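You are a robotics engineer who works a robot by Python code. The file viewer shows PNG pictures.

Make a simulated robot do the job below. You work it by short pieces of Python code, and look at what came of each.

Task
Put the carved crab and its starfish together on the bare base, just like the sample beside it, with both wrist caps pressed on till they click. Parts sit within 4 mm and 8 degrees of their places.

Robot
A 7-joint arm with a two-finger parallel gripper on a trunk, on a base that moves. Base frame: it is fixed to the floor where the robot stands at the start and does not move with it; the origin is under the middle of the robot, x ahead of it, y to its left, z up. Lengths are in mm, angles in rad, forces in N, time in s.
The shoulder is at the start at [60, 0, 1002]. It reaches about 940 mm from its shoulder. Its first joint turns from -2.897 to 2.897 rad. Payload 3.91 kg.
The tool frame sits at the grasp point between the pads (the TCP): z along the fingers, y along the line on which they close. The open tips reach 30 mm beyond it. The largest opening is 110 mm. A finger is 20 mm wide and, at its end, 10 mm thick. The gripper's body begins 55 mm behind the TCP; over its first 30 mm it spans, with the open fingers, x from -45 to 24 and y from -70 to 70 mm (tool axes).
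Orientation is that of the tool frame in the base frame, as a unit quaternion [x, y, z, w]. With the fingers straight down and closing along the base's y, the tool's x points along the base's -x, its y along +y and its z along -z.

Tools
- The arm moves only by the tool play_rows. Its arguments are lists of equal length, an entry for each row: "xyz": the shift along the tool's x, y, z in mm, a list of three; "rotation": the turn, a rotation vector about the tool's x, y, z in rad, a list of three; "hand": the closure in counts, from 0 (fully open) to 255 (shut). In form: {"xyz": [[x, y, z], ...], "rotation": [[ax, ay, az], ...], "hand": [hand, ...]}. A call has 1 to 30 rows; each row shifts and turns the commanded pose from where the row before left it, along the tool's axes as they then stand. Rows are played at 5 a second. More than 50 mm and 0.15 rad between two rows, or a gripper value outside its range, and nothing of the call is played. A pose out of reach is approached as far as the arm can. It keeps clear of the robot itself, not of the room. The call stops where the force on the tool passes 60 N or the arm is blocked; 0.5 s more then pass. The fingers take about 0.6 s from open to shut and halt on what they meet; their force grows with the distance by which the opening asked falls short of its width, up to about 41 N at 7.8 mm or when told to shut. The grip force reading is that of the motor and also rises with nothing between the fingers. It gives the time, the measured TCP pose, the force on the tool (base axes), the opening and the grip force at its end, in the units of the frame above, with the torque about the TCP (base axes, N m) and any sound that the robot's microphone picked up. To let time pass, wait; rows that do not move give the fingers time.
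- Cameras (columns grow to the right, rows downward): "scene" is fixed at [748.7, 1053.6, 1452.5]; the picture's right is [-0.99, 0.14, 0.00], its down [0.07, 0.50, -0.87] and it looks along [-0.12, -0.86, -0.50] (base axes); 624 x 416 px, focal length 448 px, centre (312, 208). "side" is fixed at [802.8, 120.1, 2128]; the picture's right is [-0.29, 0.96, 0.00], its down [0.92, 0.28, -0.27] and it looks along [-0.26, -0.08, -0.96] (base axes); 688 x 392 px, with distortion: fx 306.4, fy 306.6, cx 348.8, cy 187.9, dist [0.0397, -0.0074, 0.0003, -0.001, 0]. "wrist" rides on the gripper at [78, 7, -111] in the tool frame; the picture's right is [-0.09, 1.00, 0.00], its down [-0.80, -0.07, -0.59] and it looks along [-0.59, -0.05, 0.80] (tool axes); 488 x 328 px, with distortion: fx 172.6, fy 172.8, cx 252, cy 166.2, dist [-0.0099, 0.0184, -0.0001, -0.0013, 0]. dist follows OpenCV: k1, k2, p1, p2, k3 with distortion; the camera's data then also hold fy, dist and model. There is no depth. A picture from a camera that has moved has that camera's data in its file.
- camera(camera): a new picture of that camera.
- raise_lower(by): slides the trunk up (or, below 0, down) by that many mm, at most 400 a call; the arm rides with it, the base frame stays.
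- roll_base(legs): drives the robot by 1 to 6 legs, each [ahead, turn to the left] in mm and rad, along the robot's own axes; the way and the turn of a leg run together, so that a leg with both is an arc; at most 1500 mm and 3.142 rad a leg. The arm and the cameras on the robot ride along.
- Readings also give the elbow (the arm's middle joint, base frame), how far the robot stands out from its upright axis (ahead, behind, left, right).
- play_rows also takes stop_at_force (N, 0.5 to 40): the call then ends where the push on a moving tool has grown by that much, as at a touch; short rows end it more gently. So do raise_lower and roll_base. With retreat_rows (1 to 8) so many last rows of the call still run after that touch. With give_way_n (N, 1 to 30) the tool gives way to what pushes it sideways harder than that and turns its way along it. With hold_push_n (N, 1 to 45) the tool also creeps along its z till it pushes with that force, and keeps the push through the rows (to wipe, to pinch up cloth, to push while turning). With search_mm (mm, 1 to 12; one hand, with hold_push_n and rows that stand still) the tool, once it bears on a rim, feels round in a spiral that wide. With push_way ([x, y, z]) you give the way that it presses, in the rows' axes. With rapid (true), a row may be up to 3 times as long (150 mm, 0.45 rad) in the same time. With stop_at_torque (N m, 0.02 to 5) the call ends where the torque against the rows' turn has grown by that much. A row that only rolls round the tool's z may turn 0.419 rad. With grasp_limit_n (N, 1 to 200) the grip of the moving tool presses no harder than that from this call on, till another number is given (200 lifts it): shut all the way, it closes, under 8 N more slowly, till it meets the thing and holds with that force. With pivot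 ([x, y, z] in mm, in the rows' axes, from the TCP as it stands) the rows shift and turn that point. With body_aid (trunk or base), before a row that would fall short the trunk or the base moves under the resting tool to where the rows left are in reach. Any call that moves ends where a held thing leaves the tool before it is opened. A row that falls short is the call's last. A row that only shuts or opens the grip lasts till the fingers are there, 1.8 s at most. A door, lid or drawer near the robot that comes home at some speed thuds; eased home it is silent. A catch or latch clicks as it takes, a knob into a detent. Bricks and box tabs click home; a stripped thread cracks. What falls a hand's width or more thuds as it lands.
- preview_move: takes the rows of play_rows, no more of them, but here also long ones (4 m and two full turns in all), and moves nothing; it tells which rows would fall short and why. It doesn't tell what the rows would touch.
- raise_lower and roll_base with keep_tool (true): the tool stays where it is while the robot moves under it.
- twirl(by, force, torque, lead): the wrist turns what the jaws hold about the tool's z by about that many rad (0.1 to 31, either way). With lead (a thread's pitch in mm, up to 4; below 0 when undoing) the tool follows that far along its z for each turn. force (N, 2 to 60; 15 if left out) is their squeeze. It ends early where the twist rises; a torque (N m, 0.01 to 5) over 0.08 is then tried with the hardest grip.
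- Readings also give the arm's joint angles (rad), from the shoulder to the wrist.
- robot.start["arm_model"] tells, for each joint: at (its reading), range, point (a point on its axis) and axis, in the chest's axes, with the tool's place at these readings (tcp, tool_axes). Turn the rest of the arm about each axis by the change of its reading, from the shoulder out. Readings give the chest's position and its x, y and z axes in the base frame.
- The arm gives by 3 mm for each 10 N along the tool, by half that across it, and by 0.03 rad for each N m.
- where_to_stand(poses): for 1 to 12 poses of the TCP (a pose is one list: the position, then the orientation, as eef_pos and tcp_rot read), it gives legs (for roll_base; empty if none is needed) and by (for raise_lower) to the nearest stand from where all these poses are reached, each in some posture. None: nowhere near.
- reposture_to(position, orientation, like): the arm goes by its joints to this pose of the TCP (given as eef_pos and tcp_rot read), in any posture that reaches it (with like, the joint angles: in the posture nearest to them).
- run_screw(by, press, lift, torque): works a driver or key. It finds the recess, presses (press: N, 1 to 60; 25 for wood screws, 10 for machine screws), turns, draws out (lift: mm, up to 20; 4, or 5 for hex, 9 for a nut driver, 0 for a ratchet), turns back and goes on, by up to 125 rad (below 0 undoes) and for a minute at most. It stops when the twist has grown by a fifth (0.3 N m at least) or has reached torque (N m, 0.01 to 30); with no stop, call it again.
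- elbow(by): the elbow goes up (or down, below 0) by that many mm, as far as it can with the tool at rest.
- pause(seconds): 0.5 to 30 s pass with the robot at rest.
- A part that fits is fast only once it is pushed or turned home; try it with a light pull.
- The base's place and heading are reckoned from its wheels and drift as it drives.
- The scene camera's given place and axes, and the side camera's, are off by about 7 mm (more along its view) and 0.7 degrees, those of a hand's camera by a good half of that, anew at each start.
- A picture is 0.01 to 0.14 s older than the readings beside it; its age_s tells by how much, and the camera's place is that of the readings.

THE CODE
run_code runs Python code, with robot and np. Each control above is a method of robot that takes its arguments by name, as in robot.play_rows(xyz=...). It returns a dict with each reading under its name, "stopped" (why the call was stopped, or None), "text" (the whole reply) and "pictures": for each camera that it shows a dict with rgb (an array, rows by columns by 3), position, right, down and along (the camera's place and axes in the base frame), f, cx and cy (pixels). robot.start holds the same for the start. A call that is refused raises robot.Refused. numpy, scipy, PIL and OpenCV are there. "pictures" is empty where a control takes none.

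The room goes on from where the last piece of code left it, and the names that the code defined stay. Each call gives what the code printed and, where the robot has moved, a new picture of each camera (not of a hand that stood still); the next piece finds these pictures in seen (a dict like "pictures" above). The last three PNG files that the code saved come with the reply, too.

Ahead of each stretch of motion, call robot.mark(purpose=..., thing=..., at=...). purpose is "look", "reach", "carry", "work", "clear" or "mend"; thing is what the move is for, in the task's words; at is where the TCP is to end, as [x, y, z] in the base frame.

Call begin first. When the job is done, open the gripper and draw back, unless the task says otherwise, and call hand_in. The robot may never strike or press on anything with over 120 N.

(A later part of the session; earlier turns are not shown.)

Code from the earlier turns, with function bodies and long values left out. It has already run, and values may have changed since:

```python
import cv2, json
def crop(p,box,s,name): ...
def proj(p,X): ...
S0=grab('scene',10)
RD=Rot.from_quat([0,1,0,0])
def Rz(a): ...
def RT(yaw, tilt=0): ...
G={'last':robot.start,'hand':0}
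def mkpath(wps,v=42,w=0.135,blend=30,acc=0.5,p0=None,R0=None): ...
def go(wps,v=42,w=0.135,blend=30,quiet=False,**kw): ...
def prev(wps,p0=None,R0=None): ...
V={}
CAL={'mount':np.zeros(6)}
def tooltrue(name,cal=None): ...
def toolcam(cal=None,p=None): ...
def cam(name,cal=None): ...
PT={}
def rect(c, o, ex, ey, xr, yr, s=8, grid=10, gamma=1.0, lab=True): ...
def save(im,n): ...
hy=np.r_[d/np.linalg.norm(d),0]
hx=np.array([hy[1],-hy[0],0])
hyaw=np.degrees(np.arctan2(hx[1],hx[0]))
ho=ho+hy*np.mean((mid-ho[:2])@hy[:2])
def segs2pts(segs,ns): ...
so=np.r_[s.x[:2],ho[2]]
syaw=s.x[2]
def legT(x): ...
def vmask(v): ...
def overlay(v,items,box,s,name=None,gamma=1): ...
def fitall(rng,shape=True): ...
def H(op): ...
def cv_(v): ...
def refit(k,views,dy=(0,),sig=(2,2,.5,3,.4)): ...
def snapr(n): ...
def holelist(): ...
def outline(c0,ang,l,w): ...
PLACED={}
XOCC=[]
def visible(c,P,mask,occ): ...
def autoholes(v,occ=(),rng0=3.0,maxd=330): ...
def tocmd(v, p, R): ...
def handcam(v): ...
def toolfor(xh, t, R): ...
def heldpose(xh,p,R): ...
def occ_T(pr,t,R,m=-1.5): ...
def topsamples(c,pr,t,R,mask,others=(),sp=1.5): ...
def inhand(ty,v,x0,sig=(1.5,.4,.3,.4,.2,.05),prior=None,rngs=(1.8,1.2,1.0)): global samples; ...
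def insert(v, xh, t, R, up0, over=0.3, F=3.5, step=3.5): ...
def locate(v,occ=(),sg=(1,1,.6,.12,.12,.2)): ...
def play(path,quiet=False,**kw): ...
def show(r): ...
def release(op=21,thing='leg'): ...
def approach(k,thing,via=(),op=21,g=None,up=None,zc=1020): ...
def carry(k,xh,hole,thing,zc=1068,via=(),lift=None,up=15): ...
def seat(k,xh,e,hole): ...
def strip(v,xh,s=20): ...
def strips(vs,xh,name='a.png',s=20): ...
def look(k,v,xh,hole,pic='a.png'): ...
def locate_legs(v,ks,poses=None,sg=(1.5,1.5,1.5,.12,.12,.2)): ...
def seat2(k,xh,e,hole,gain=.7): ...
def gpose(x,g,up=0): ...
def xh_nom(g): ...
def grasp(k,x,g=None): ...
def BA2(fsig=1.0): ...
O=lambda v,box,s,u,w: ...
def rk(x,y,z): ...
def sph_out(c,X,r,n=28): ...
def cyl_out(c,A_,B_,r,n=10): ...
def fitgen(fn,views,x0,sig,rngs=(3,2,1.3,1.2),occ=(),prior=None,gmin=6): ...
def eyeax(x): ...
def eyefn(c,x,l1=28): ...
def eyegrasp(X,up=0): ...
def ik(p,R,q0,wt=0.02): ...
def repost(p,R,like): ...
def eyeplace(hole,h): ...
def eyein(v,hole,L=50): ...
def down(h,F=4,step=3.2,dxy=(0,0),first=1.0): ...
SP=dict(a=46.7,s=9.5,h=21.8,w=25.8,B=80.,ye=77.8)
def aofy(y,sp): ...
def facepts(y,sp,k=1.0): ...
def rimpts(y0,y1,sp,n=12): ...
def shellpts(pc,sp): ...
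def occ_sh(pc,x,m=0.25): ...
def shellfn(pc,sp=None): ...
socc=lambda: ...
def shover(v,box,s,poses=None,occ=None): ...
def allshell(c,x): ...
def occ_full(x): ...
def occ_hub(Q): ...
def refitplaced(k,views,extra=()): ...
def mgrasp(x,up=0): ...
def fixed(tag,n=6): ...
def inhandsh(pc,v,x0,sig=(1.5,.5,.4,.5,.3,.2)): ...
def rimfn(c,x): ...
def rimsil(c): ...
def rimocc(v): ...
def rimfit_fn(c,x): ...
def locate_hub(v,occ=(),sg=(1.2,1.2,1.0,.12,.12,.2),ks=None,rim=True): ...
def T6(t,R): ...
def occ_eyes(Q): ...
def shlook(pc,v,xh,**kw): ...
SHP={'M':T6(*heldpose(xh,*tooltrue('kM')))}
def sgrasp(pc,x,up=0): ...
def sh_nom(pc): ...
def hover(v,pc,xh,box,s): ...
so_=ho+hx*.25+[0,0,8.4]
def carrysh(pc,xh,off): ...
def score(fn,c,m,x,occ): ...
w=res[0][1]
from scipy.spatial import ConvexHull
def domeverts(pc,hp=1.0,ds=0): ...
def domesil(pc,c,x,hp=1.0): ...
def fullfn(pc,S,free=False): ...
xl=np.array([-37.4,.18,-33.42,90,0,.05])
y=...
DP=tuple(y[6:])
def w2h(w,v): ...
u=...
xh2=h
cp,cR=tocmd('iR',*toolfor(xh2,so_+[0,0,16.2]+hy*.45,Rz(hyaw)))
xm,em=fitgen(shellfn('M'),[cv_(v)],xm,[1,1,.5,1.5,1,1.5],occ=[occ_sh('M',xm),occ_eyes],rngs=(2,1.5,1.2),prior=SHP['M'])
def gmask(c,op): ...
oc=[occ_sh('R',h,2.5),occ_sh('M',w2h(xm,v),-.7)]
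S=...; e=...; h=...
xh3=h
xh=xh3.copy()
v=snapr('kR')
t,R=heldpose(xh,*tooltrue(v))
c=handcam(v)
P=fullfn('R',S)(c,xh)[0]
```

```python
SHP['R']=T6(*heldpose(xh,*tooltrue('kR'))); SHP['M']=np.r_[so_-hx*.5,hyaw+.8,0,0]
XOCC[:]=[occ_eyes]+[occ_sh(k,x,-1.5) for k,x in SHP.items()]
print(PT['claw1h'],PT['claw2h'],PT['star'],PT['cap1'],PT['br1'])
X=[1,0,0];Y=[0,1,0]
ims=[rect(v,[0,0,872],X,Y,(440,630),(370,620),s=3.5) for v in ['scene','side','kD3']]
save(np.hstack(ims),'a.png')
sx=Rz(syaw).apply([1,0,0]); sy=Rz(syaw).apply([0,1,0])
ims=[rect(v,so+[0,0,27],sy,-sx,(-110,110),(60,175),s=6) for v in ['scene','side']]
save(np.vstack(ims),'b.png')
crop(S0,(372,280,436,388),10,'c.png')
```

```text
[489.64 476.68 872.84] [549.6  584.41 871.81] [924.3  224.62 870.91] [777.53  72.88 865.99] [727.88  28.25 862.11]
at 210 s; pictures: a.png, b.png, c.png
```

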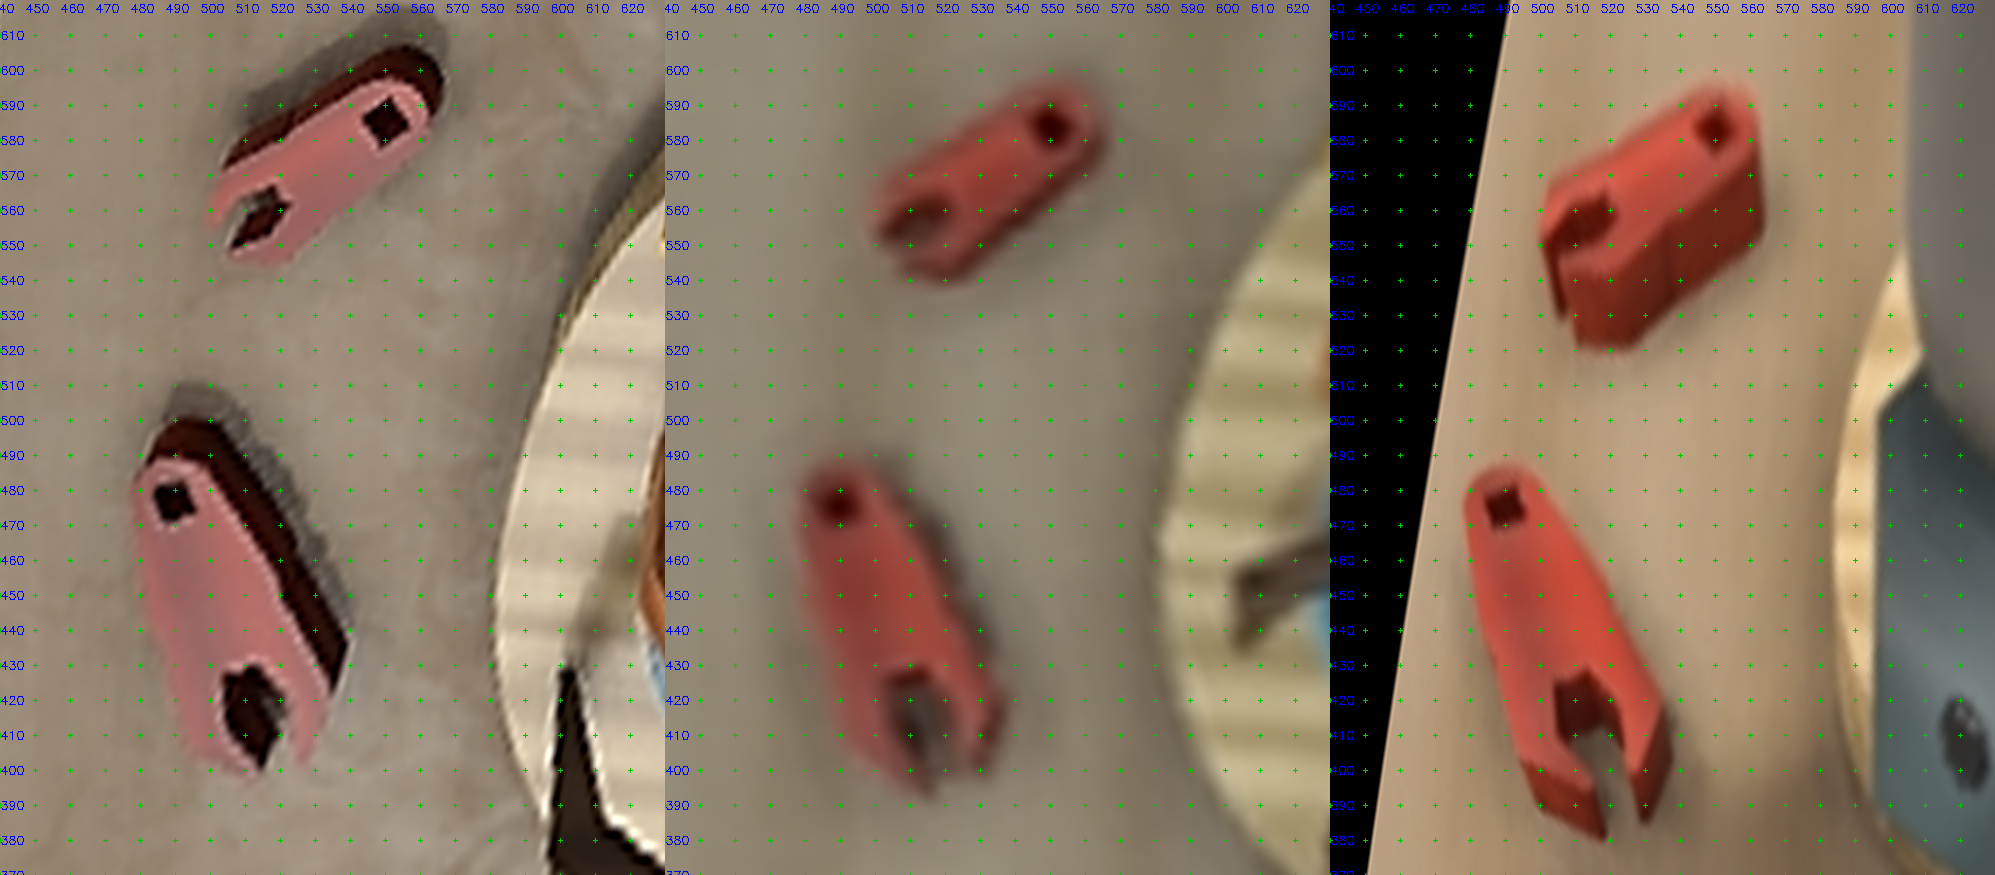

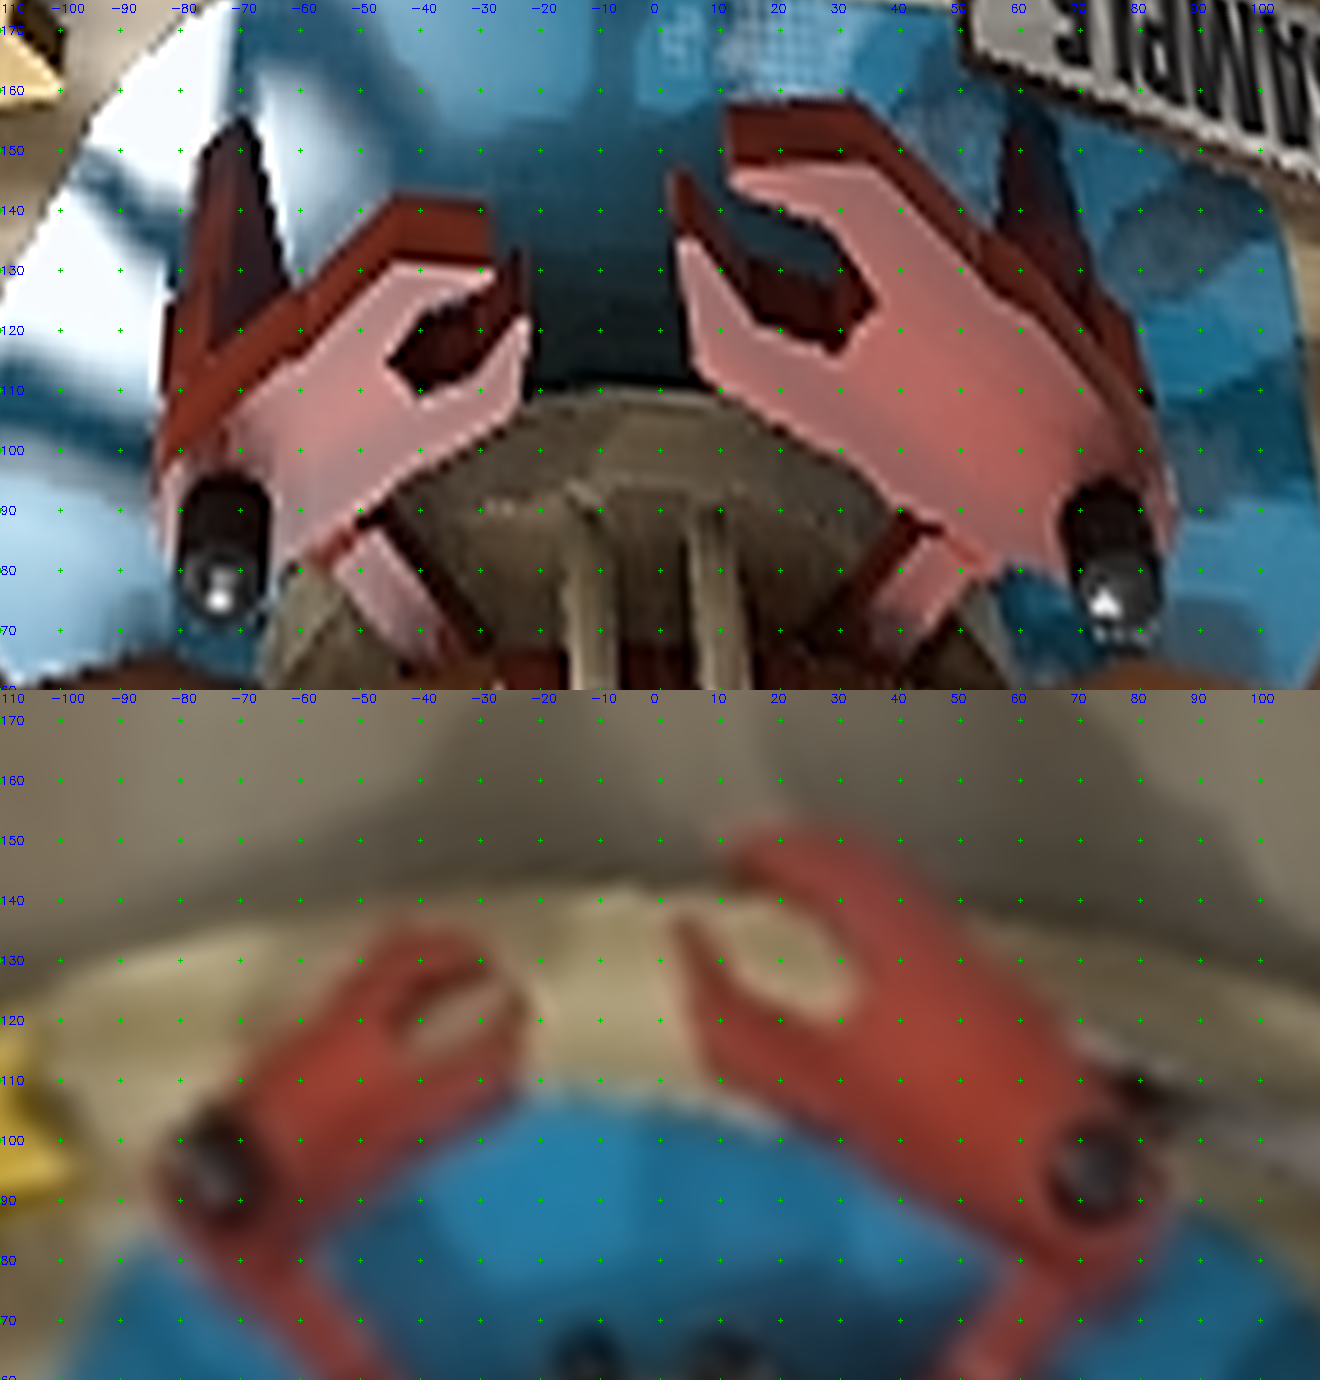

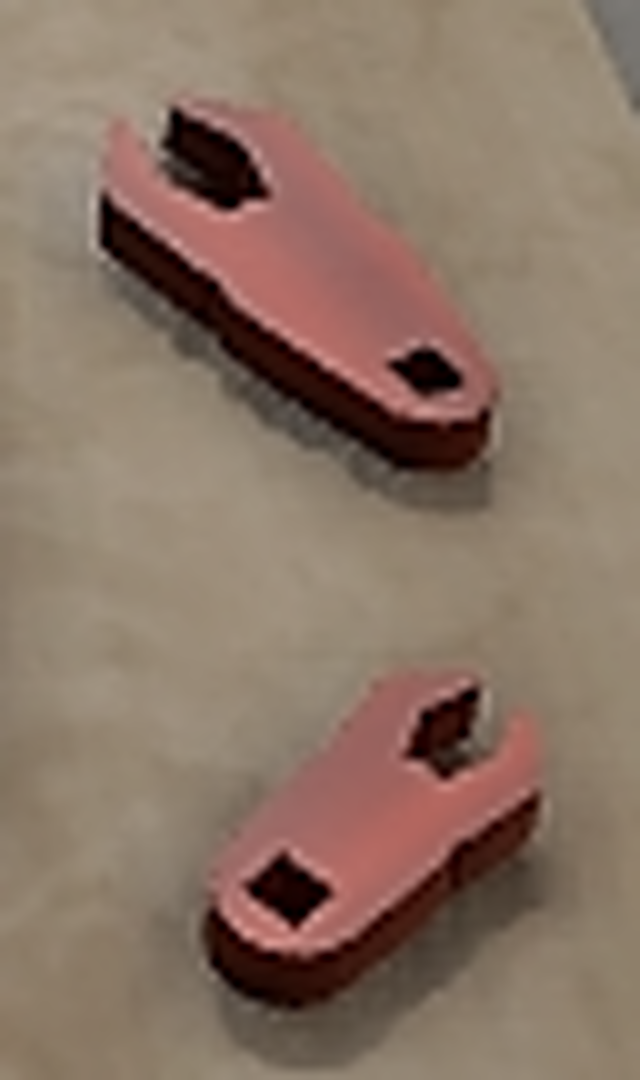

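```python
CL={'s':np.array([549.6,584.4,872.3,216.3,0,0]),'b':np.array([489.6,476.7,872.3,-68.5,0,0])}
def cgrasp(x,u,up=0):
    t,R=legT(x); return t+R.apply([u,0,19.7+up]),R*RD
gp,gR=cgrasp(CL['s'],36,24)
wps=[(G['p']+[0,0,66],G['R'],H(96)),([555,370,1020],RT(150),H(60)),(*cgrasp(CL['s'],36,70),H(42)),(gp,gR,H(42))]
txt=prev(wps+[cgrasp(CL['s'],36)]); print(txt)
if txt.startswith('every'):
    release(96,'end shell piece')
    robot.mark(purpose='reach',thing='small claw',at=cgrasp(CL['s'],36)[0].tolist())
    go(wps,blend=[18,60,25],w=.145)
    v=snapr('gs'); t,R=legT(CL['s'])
    save(rect(v,t,R.apply([1,0,0]),R.apply([0,1,0]),(-20,70),(-25,25),s=16,grid=5),'a.png'); print(G['last']['joint angles'],G['last']['elbow'])
```

```text
every row is in reach
t 215.6 pos [520.4 564.  915.2] err [-0.19  0.91 -0.8 ] rerr [-0.22 -0.07  0.17] F [-0.2, 0.0, -0.5] T [-0.02, 0.01, 0.01] open 41.1 gf 0.1 stop None
[-0.613, 0.997, 1.072, 1.098, -0.838, 1.464, -2.26] [472.3, 217.8, 1134.4]
at 216 s; pictures: scene, wrist, side, a.png
```

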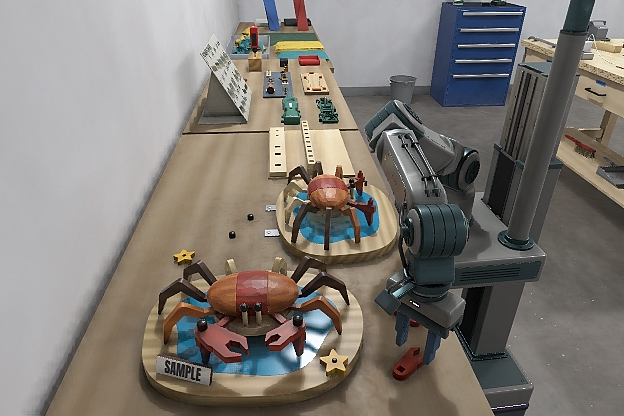

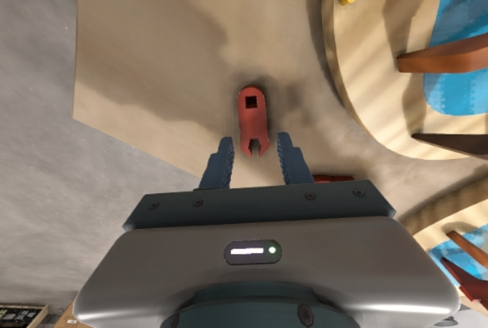

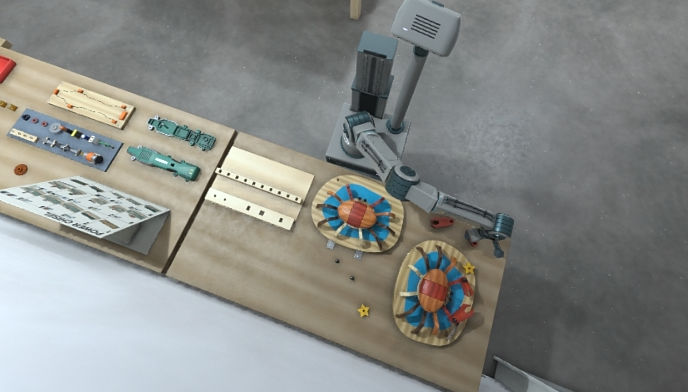

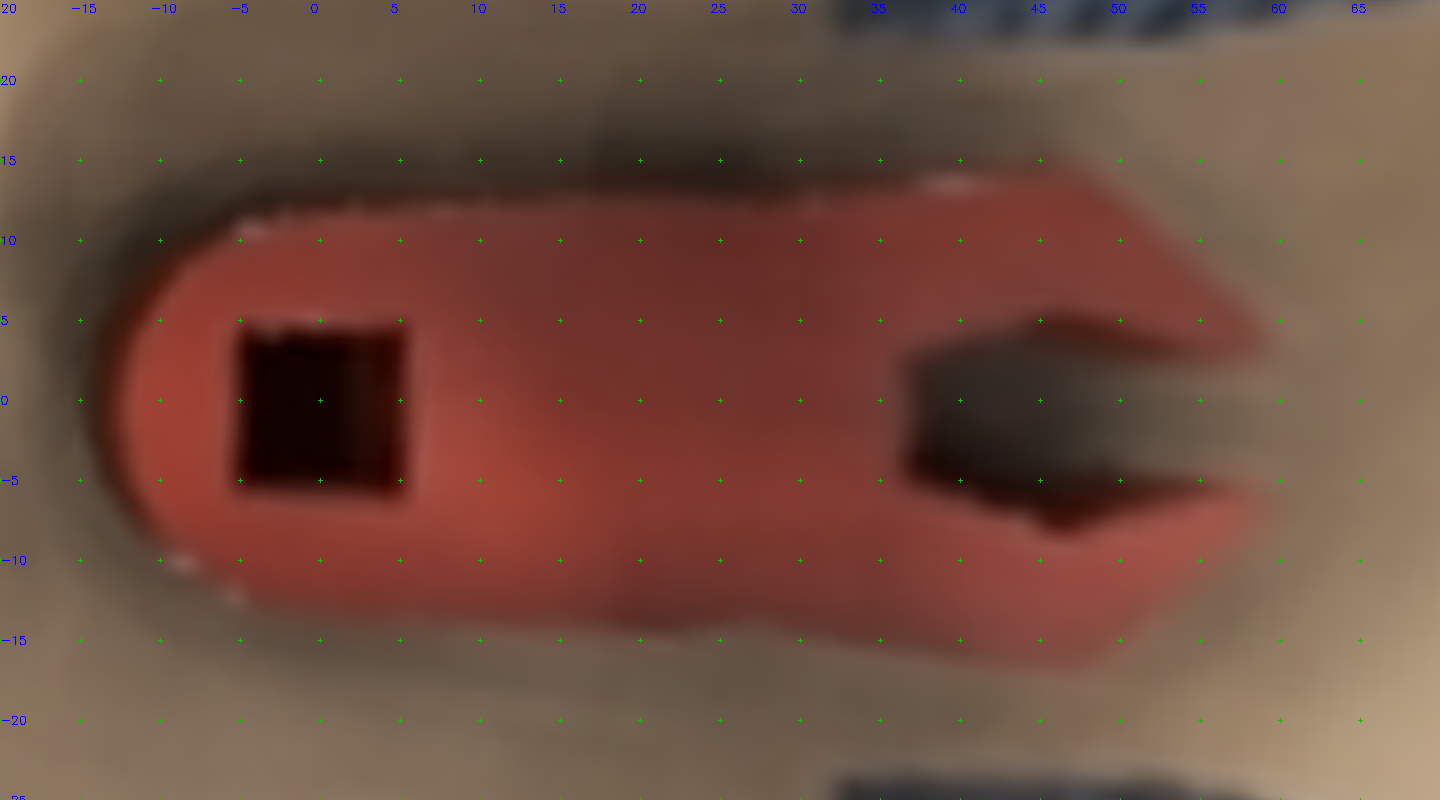

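```python
CO={'s':[(0,12.5),(22,13.6),(27,13.2),(47,15.8),(59.5,4.6),None,(57,3.9),(46,6.8),(36.6,3.8),(36.6,0)]}
HW=5.35
def clawpts(k,hw=None,outl=True):
    hw=HW if hw is None else hw
    P,T=outline(np.zeros(3),0,2*hw,2*hw); Ps=[P,P];Ts=[T,T]
    if outl:
        th=np.linspace(np.pi*.55,np.pi*1.45,16); r=CO[k][0][1]; Ps.append(np.c_[r*np.cos(th),r*np.sin(th),0*th]); Ts.append(np.c_[-np.sin(th),np.cos(th),0*th])
        for a,b in zip(CO[k][:-1],CO[k][1:]):
            if a is None or b is None: continue
            for sg in(-1,1):
                A_=np.array([a[0],sg*a[1],0.]);B_=np.array([b[0],sg*b[1],0.]); p,t=segs2pts([(A_,B_)],[max(1,int(np.linalg.norm(B_-A_)/2.5))]); Ps.append(p);Ts.append(t)
    return np.vstack(Ps),np.vstack(Ts)
def clawfn(k,outl=True):
    def fn(c,x):
        P,T=clawpts(k,x[6] if len(x)>6 else None,outl); t,R=legT(x[:6]); return R.apply(P)+t,R.apply(T)
    return fn
x0=CL['s']+[.4,.5,0,-.85,0,0]
x,e=fitgen(clawfn('s'),[cv_('gs')],np.r_[x0,HW],[2,2,.2,2,.05,.05,.5],rngs=(1.5,1.2,1),gmin=3); print(x,e); HW=x[6]; x=x[:6]
cp,cR=tocmd('gs',*cgrasp(x,20))
play(mkpath([(cp+[0,0,14],cR,H(37)),(cp,cR,H(36))],v=14,blend=4)+[(cp,cR,255)])
v=snapr('hs')
def inhandc(k,v,x0,sig=(1.5,1,.3,2,.2,.2)):
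    return fitgen(clawfn(k),[(handcam(v),vmask(v))],x0,sig,rngs=(1.8,1.2,1),gmin=3)
xh,e=inhandc('s',v,[-20,0,-19.7,0,0,0]); print(xh,e)
c=handcam(v); P=clawfn('s')(c,xh)[0]; overlay(c,[P[visible(c,P,vmask(v),[])]],(215,90,295,185),11,'a.png');
```

```text
[549.15 584.89 872.4  215.62   0.01  -0.     5.17] 0.13010209902598188
t 217.3 pos [534.8 573.9 889.8] err [ 1.99  1.22 -2.57] rerr [-0.17  0.28 -0.04] F [0.0, -0.7, -0.2] T [-0.02, -0.01, -0.01] open 26.5 gf 40.5 stop None
[-19.77   0.52 -19.6   -0.69   0.36   0.  ] 0.18212772814347175
at 217 s; pictures: scene, wrist, side, a.png
```

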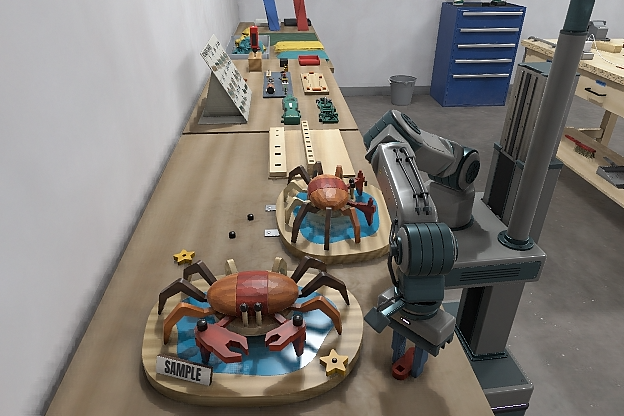

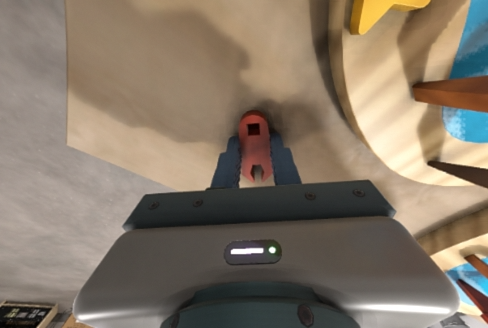

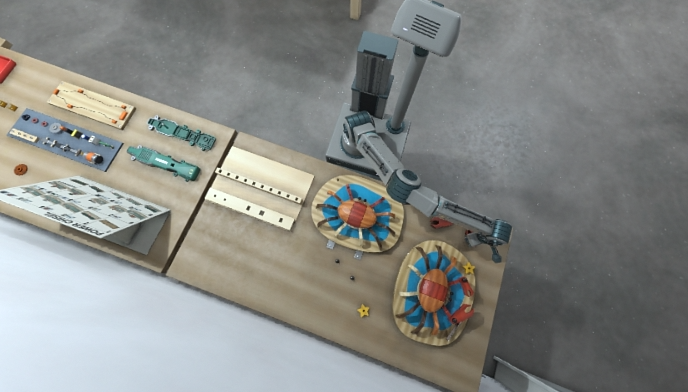

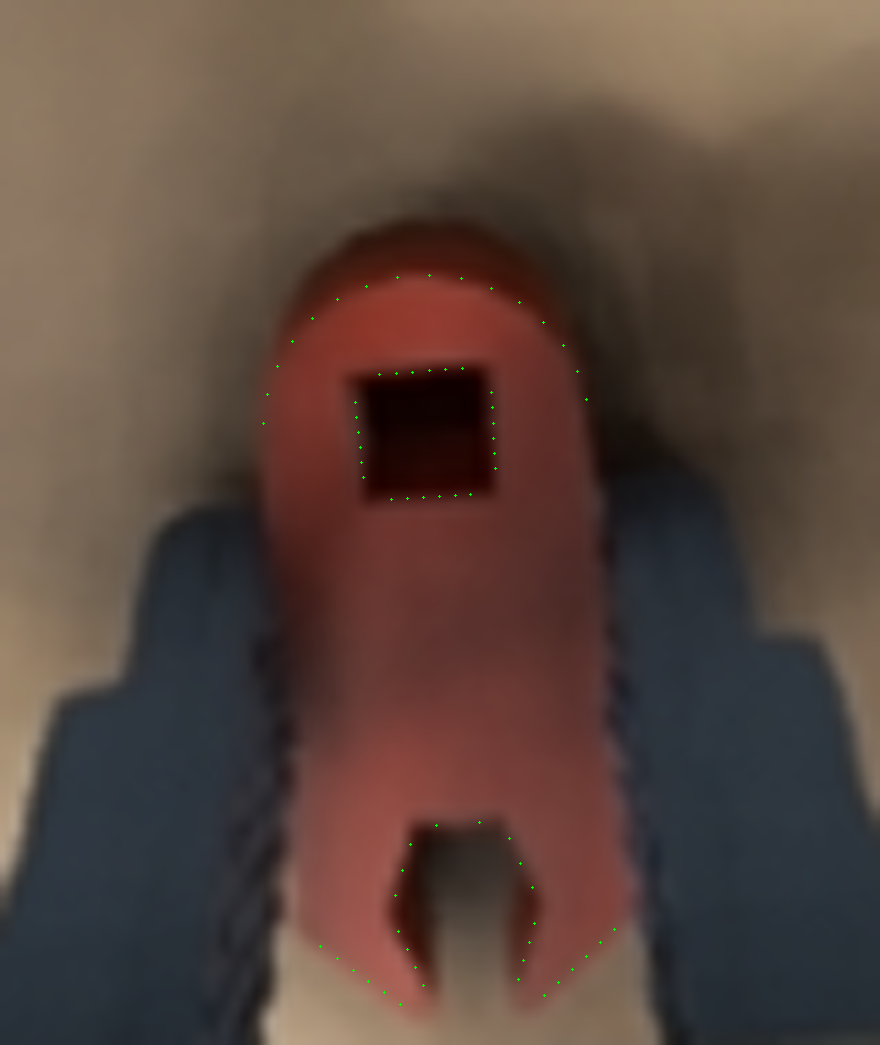

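```python
for u in ['kM']: pass
def armstrip(v,k,z,s=14):
    t,R=legT(PLACED[k]); return rect(v,t+R.apply([0,0,z]),R.apply([1,0,0]),R.apply([0,1,0]),(42,84),(-15,15),s=s,grid=5)
save(np.vstack([np.hstack([armstrip(v,k,z) for z in (14,28,37)]) for v,k in [('iM','A2'),('kM','A2'),('kE1','A1')]]),'a.png')
t,R=legT(PLACED['A1'])
ims=[rect(v,t+R.apply([0,sg*4.8,0]),R.apply([1,0,0]),R.apply([0,0,1]),(42,84),(0,45),s=14,grid=5) for v,sg in [('iA2',1),('kA2',1),('iE2',1)]]
print([(R.inv().apply(cam(v)['position']-t)) for v in ['iA2','kA2','iE2']])
save(np.hstack(ims),'b.png')
```

```text
[array([-50.64,  21.87, 155.82]), array([-50.05,  23.06, 142.53]), array([ 53.14, -42.2 , 177.25])]
at 217 s; pictures: a.png, b.png
```

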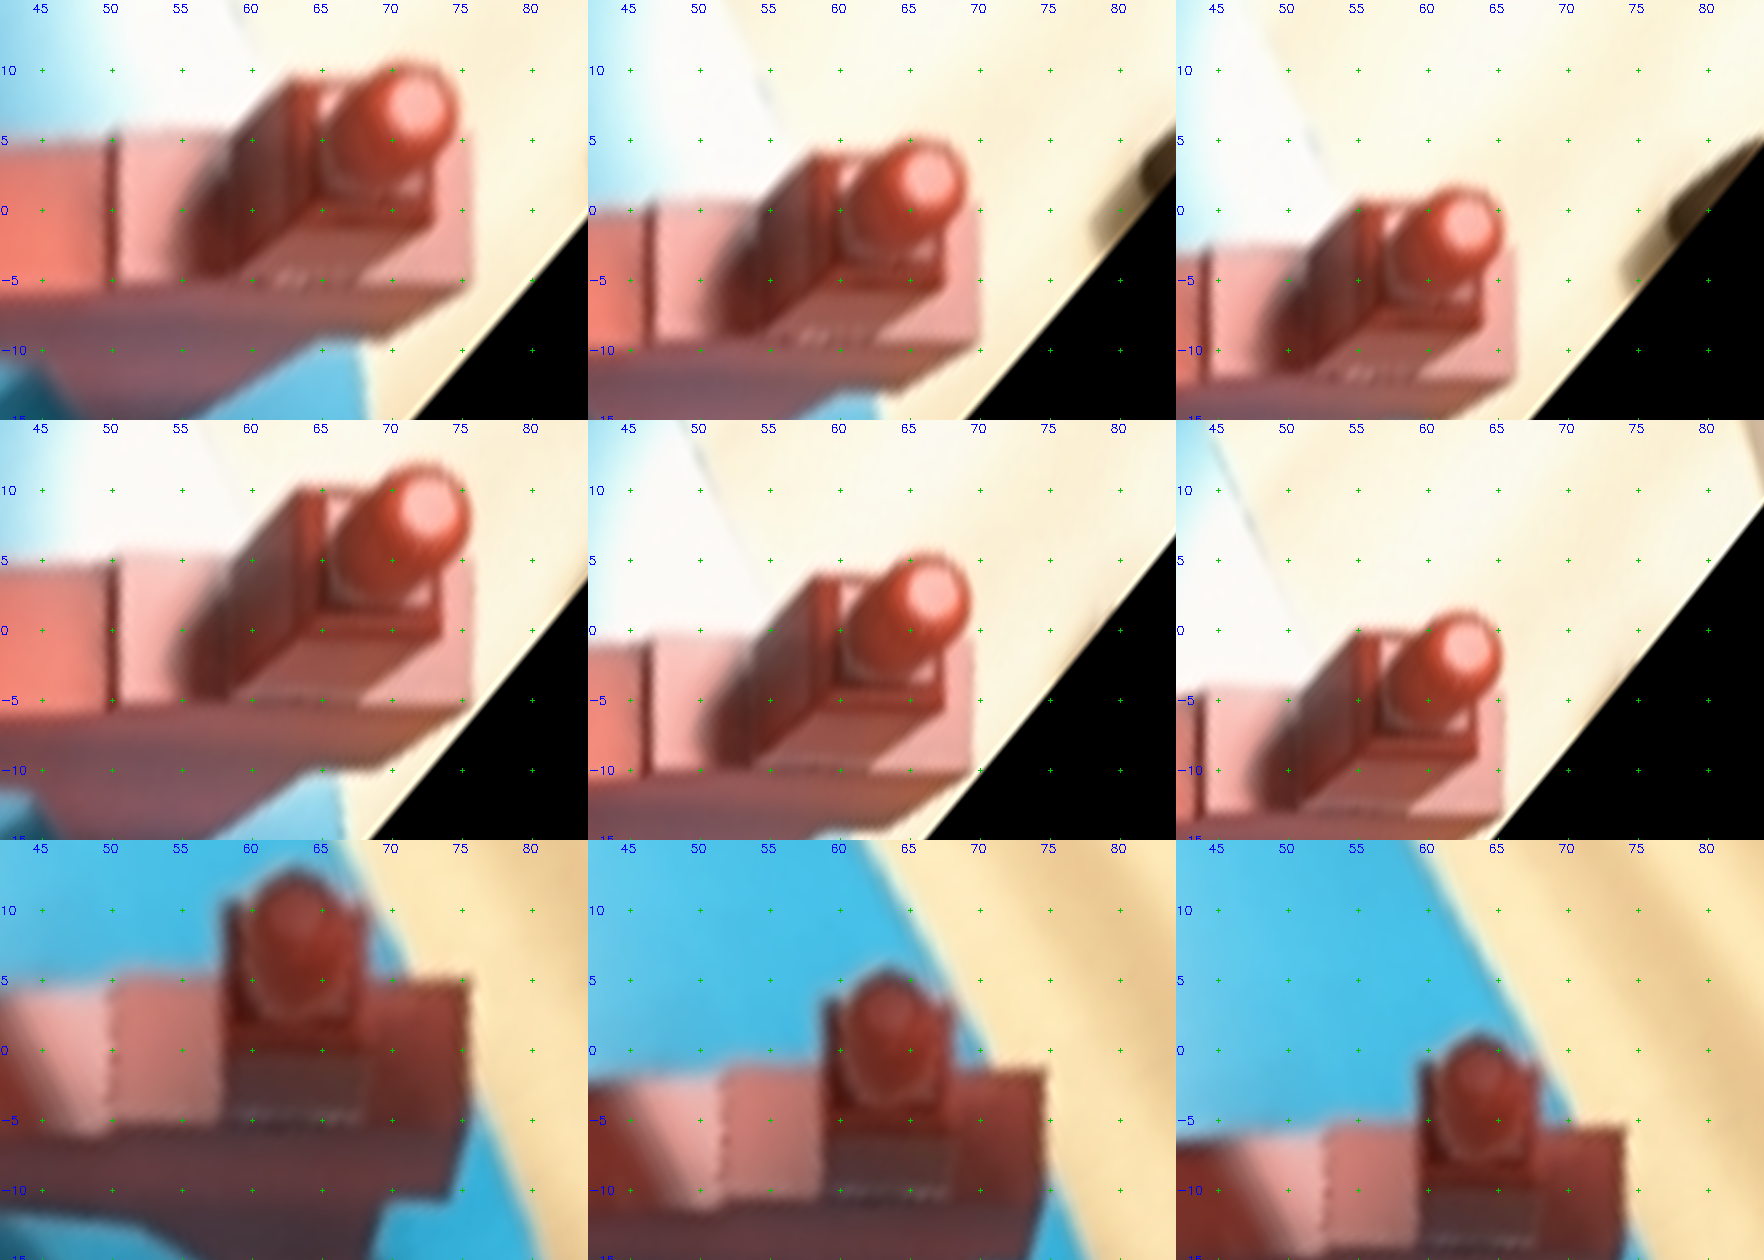

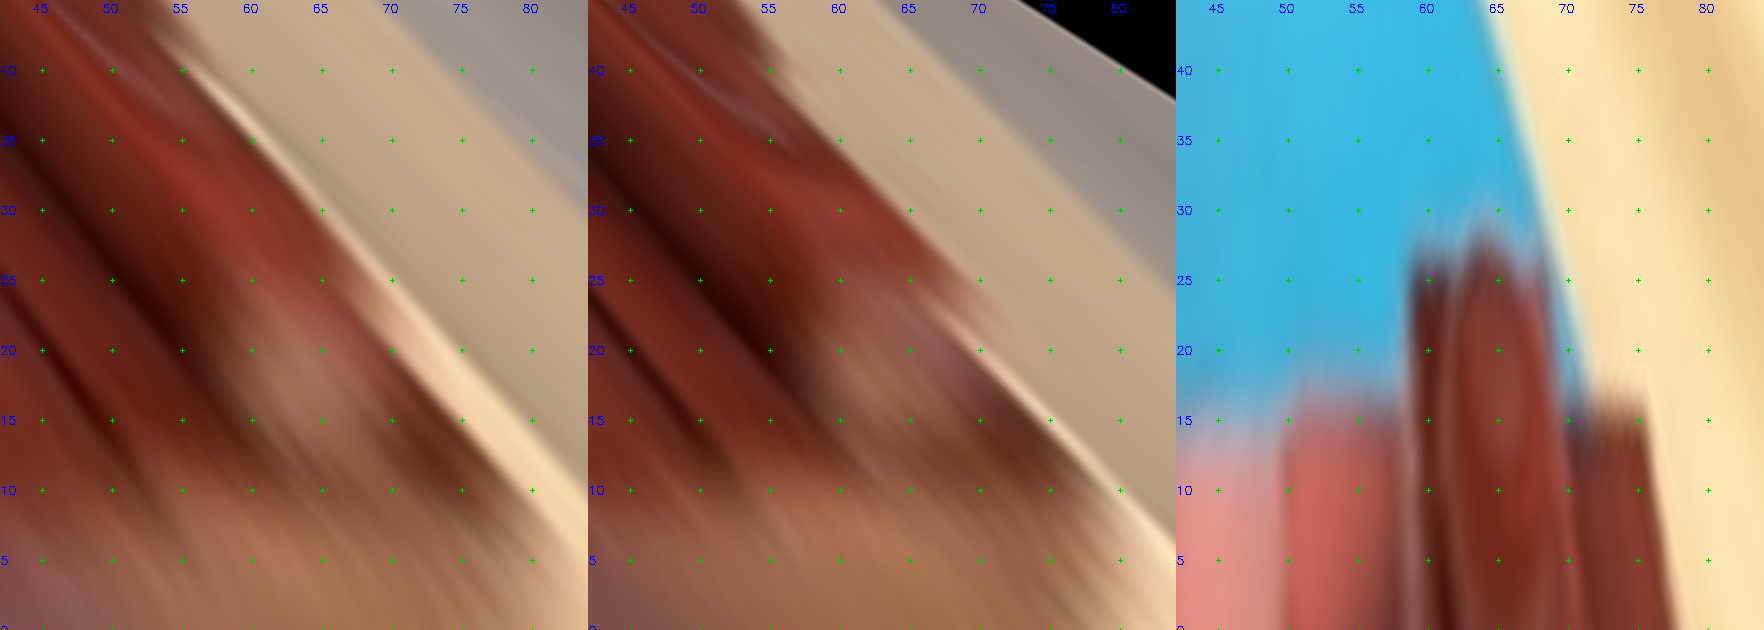

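```python
a,b=fixed('4')
print(a,b)
crop(cam(a),(150,120,470,330),4,'a.png') if False else None
print(CO['s'])
```

```text
scene4 side4
[(0, 12.5), (22, 13.6), (27, 13.2), (47, 15.8), (59.5, 4.6), None, (57, 3.9), (46, 6.8), (36.6, 3.8), (36.6, 0)]
at 217 s; pictures: none, as the robot has not moved
```

```python
crop(V['scene4'],(180,100,480,300),4,'a.png')
crop(V['side4'],(290,60,520,260),5,'b.png')
crop(V['s1'],(0,0,488,328),2,'c.png')
```

```text
at 217 s; pictures: a.png, b.png, c.png
```

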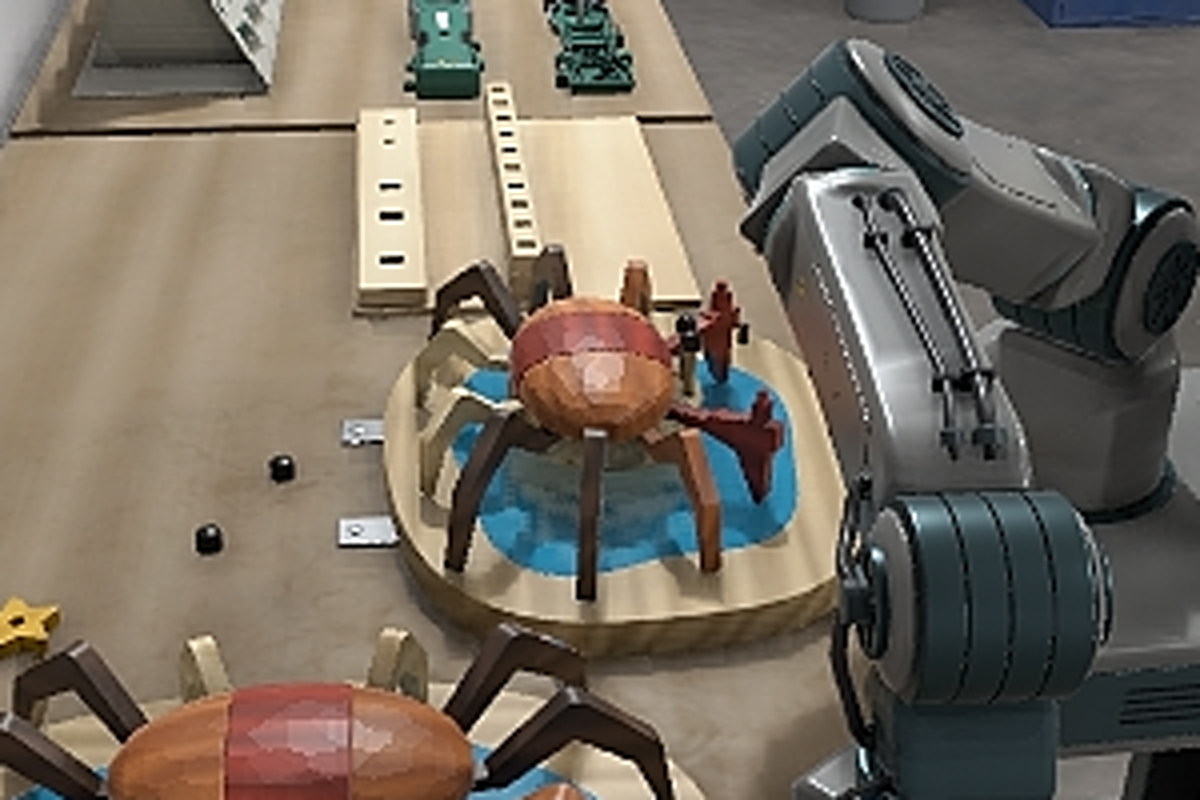

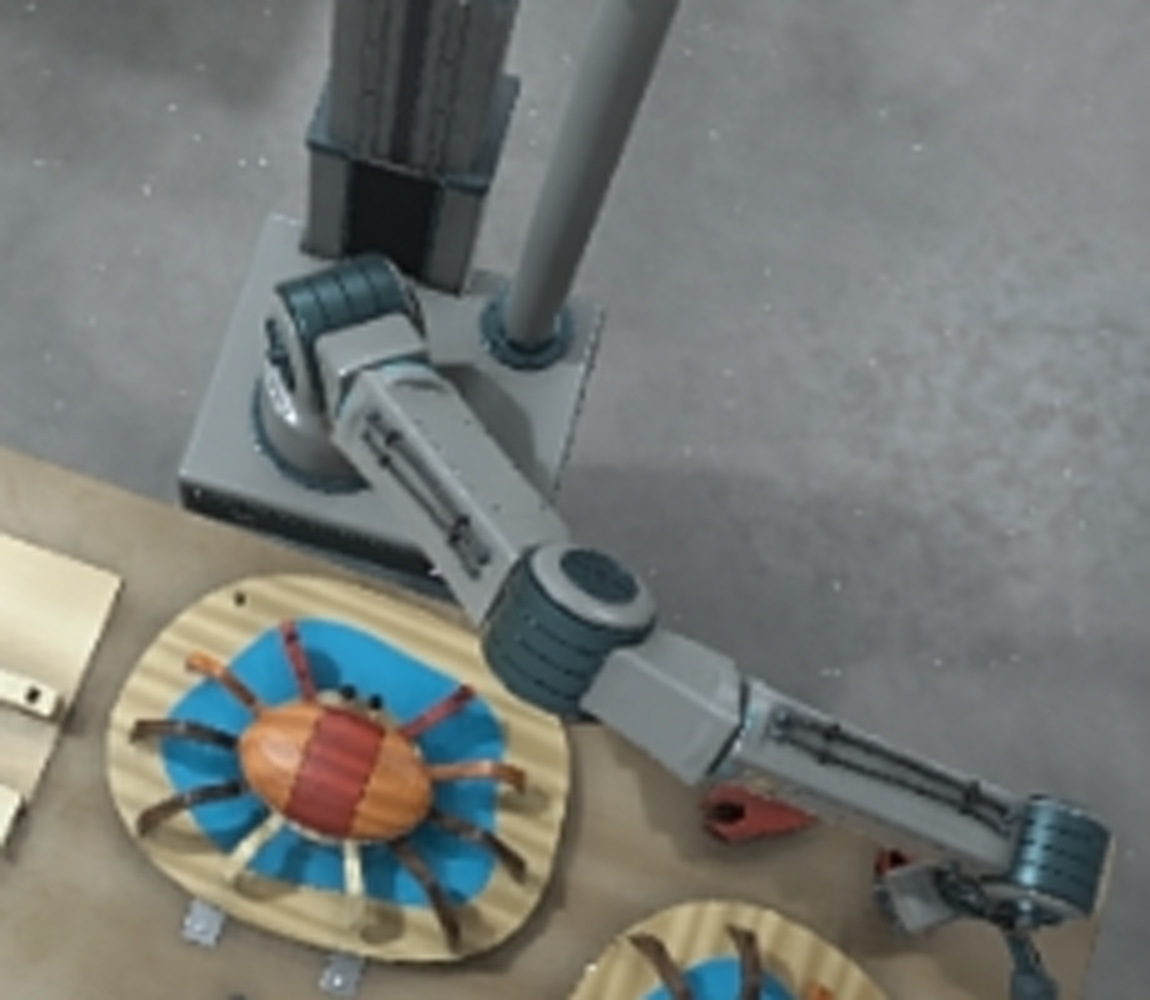

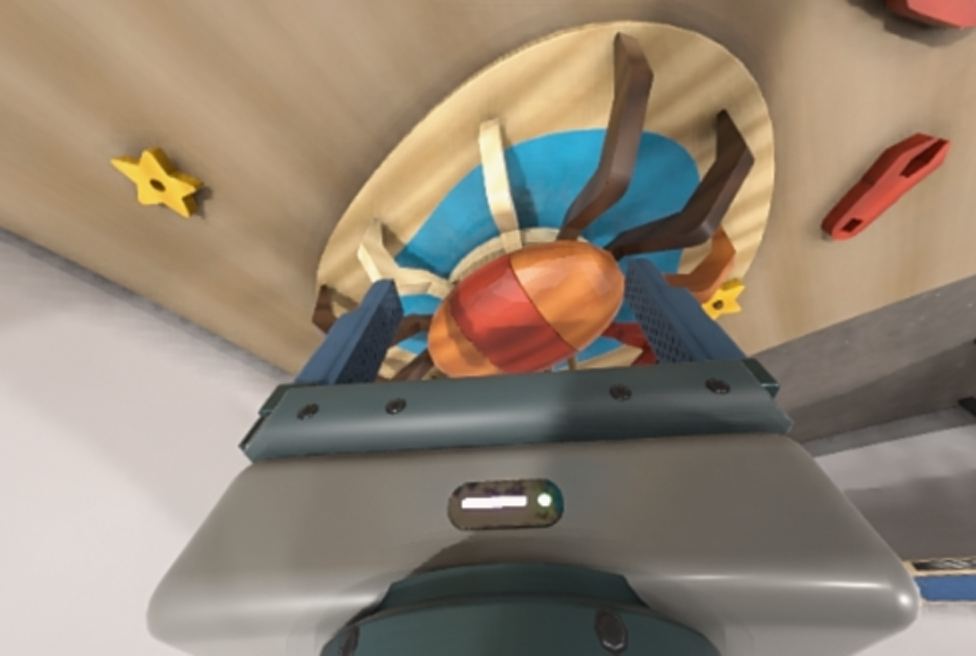

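```python
print(type(S0),S0.keys() if isinstance(S0,dict) else None)
print(so,syaw,ho,hyaw)
sx=Rz(syaw).apply([1,0,0]); sy=Rz(syaw).apply([0,1,0])
cs=cam('scene4'); cd=cam('side4')
o=np.r_[so[:2],ho[2]+26]
a=rect(cs,o,sx,sy,(-160,20),(-160,160),s=3.5,grid=20)
b=rect(cd,o,sx,sy,(-160,20),(-160,160),s=3.5,grid=20)
save(np.hstack([a,b]),'a.png')
crop(V['scene4'],(170,240,400,416),5,'b.png')
```

```text
<class 'dict'> dict_keys(['position', 'right', 'down', 'along', 'f', 'cx', 'cy', 'age_s', 'rgb'])
[776.37 445.48 920.66] -93.21361936819135 [585.65  97.06 920.66] -3.5642697525728866
at 217 s; pictures: a.png, b.png
```

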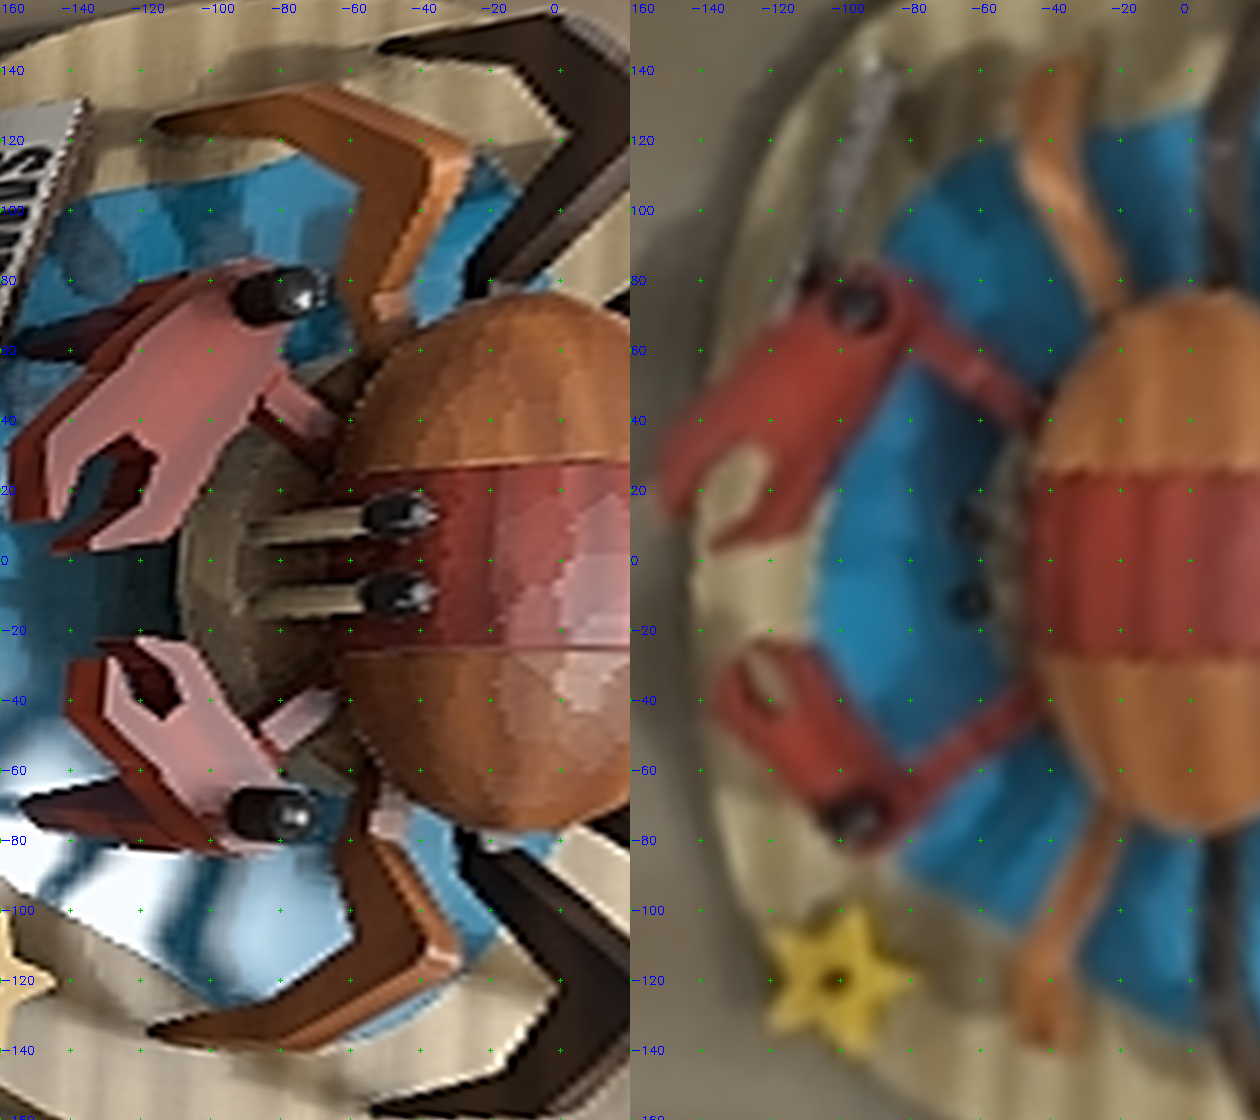

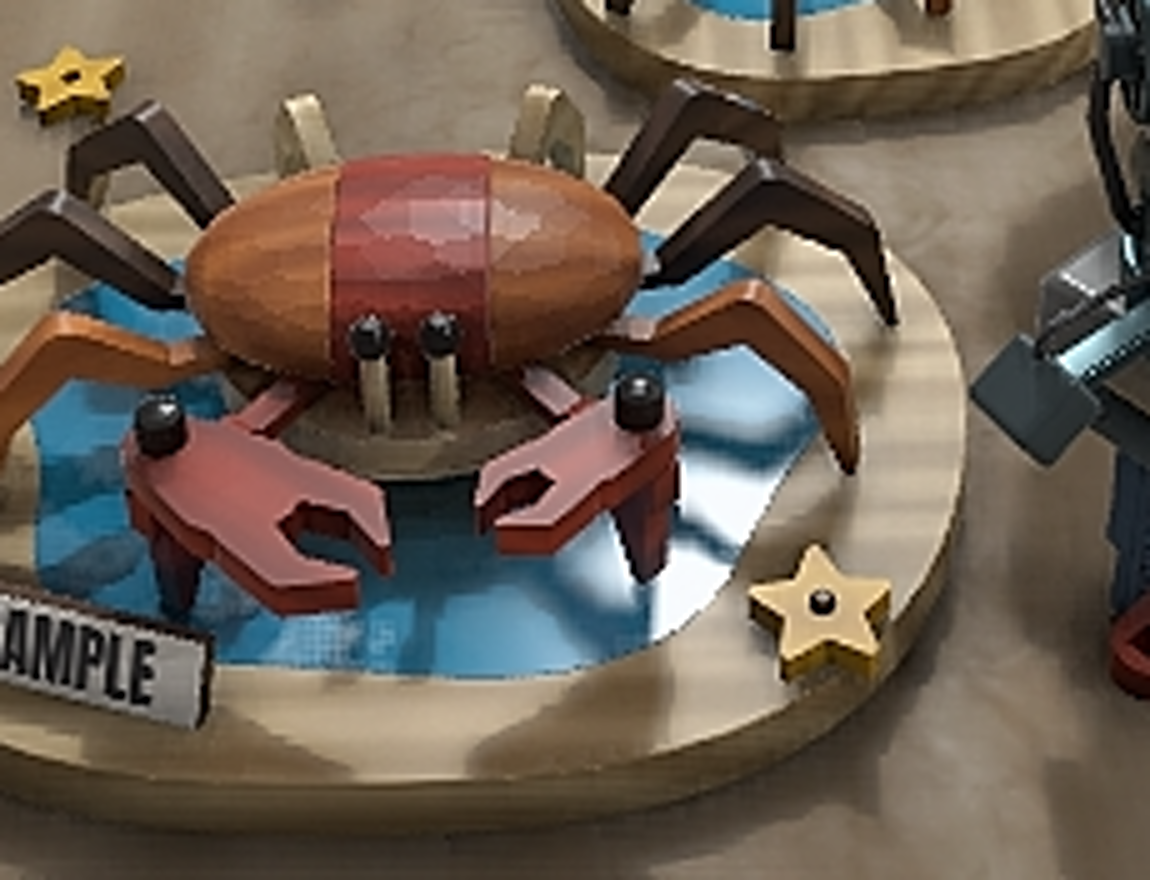

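```python
def clawseat(xa,side,u=63.0,v=26.3):
    t,R=legT(xa); p=t+R.apply([u,0,v]); return p,Rz(xa[3]+side*90)
tS,RS=clawseat(PLACED['A2'],-1); tS[2]=ho[2]+26.3; RS=Rz(124.2)
print(tS)
pS,RSt=toolfor(xh,tS,RS); print(pS,RSt.as_euler('ZYX',degrees=True))
ax=RS.apply([1,0,0])
pI=pS+ax*20+[0,0,28]
wps=[(G['p']+[0,0,45],G['R']),(np.array([505,400,1020.]),RT(190)),(np.array([470,160,1020.]),RT(135)),(pI,RSt)]
print(pI)
print(prev(wps+[(pS+[0,0,26],RSt),(pS,RSt)]))
```

```text
[489.59  30.95 946.96]
[478.64  47.56 966.44] [-55.11  -0.36 180.  ]
[467.4   64.1  994.44]
every row is in reach
at 217 s; pictures: scene, wrist, side
```

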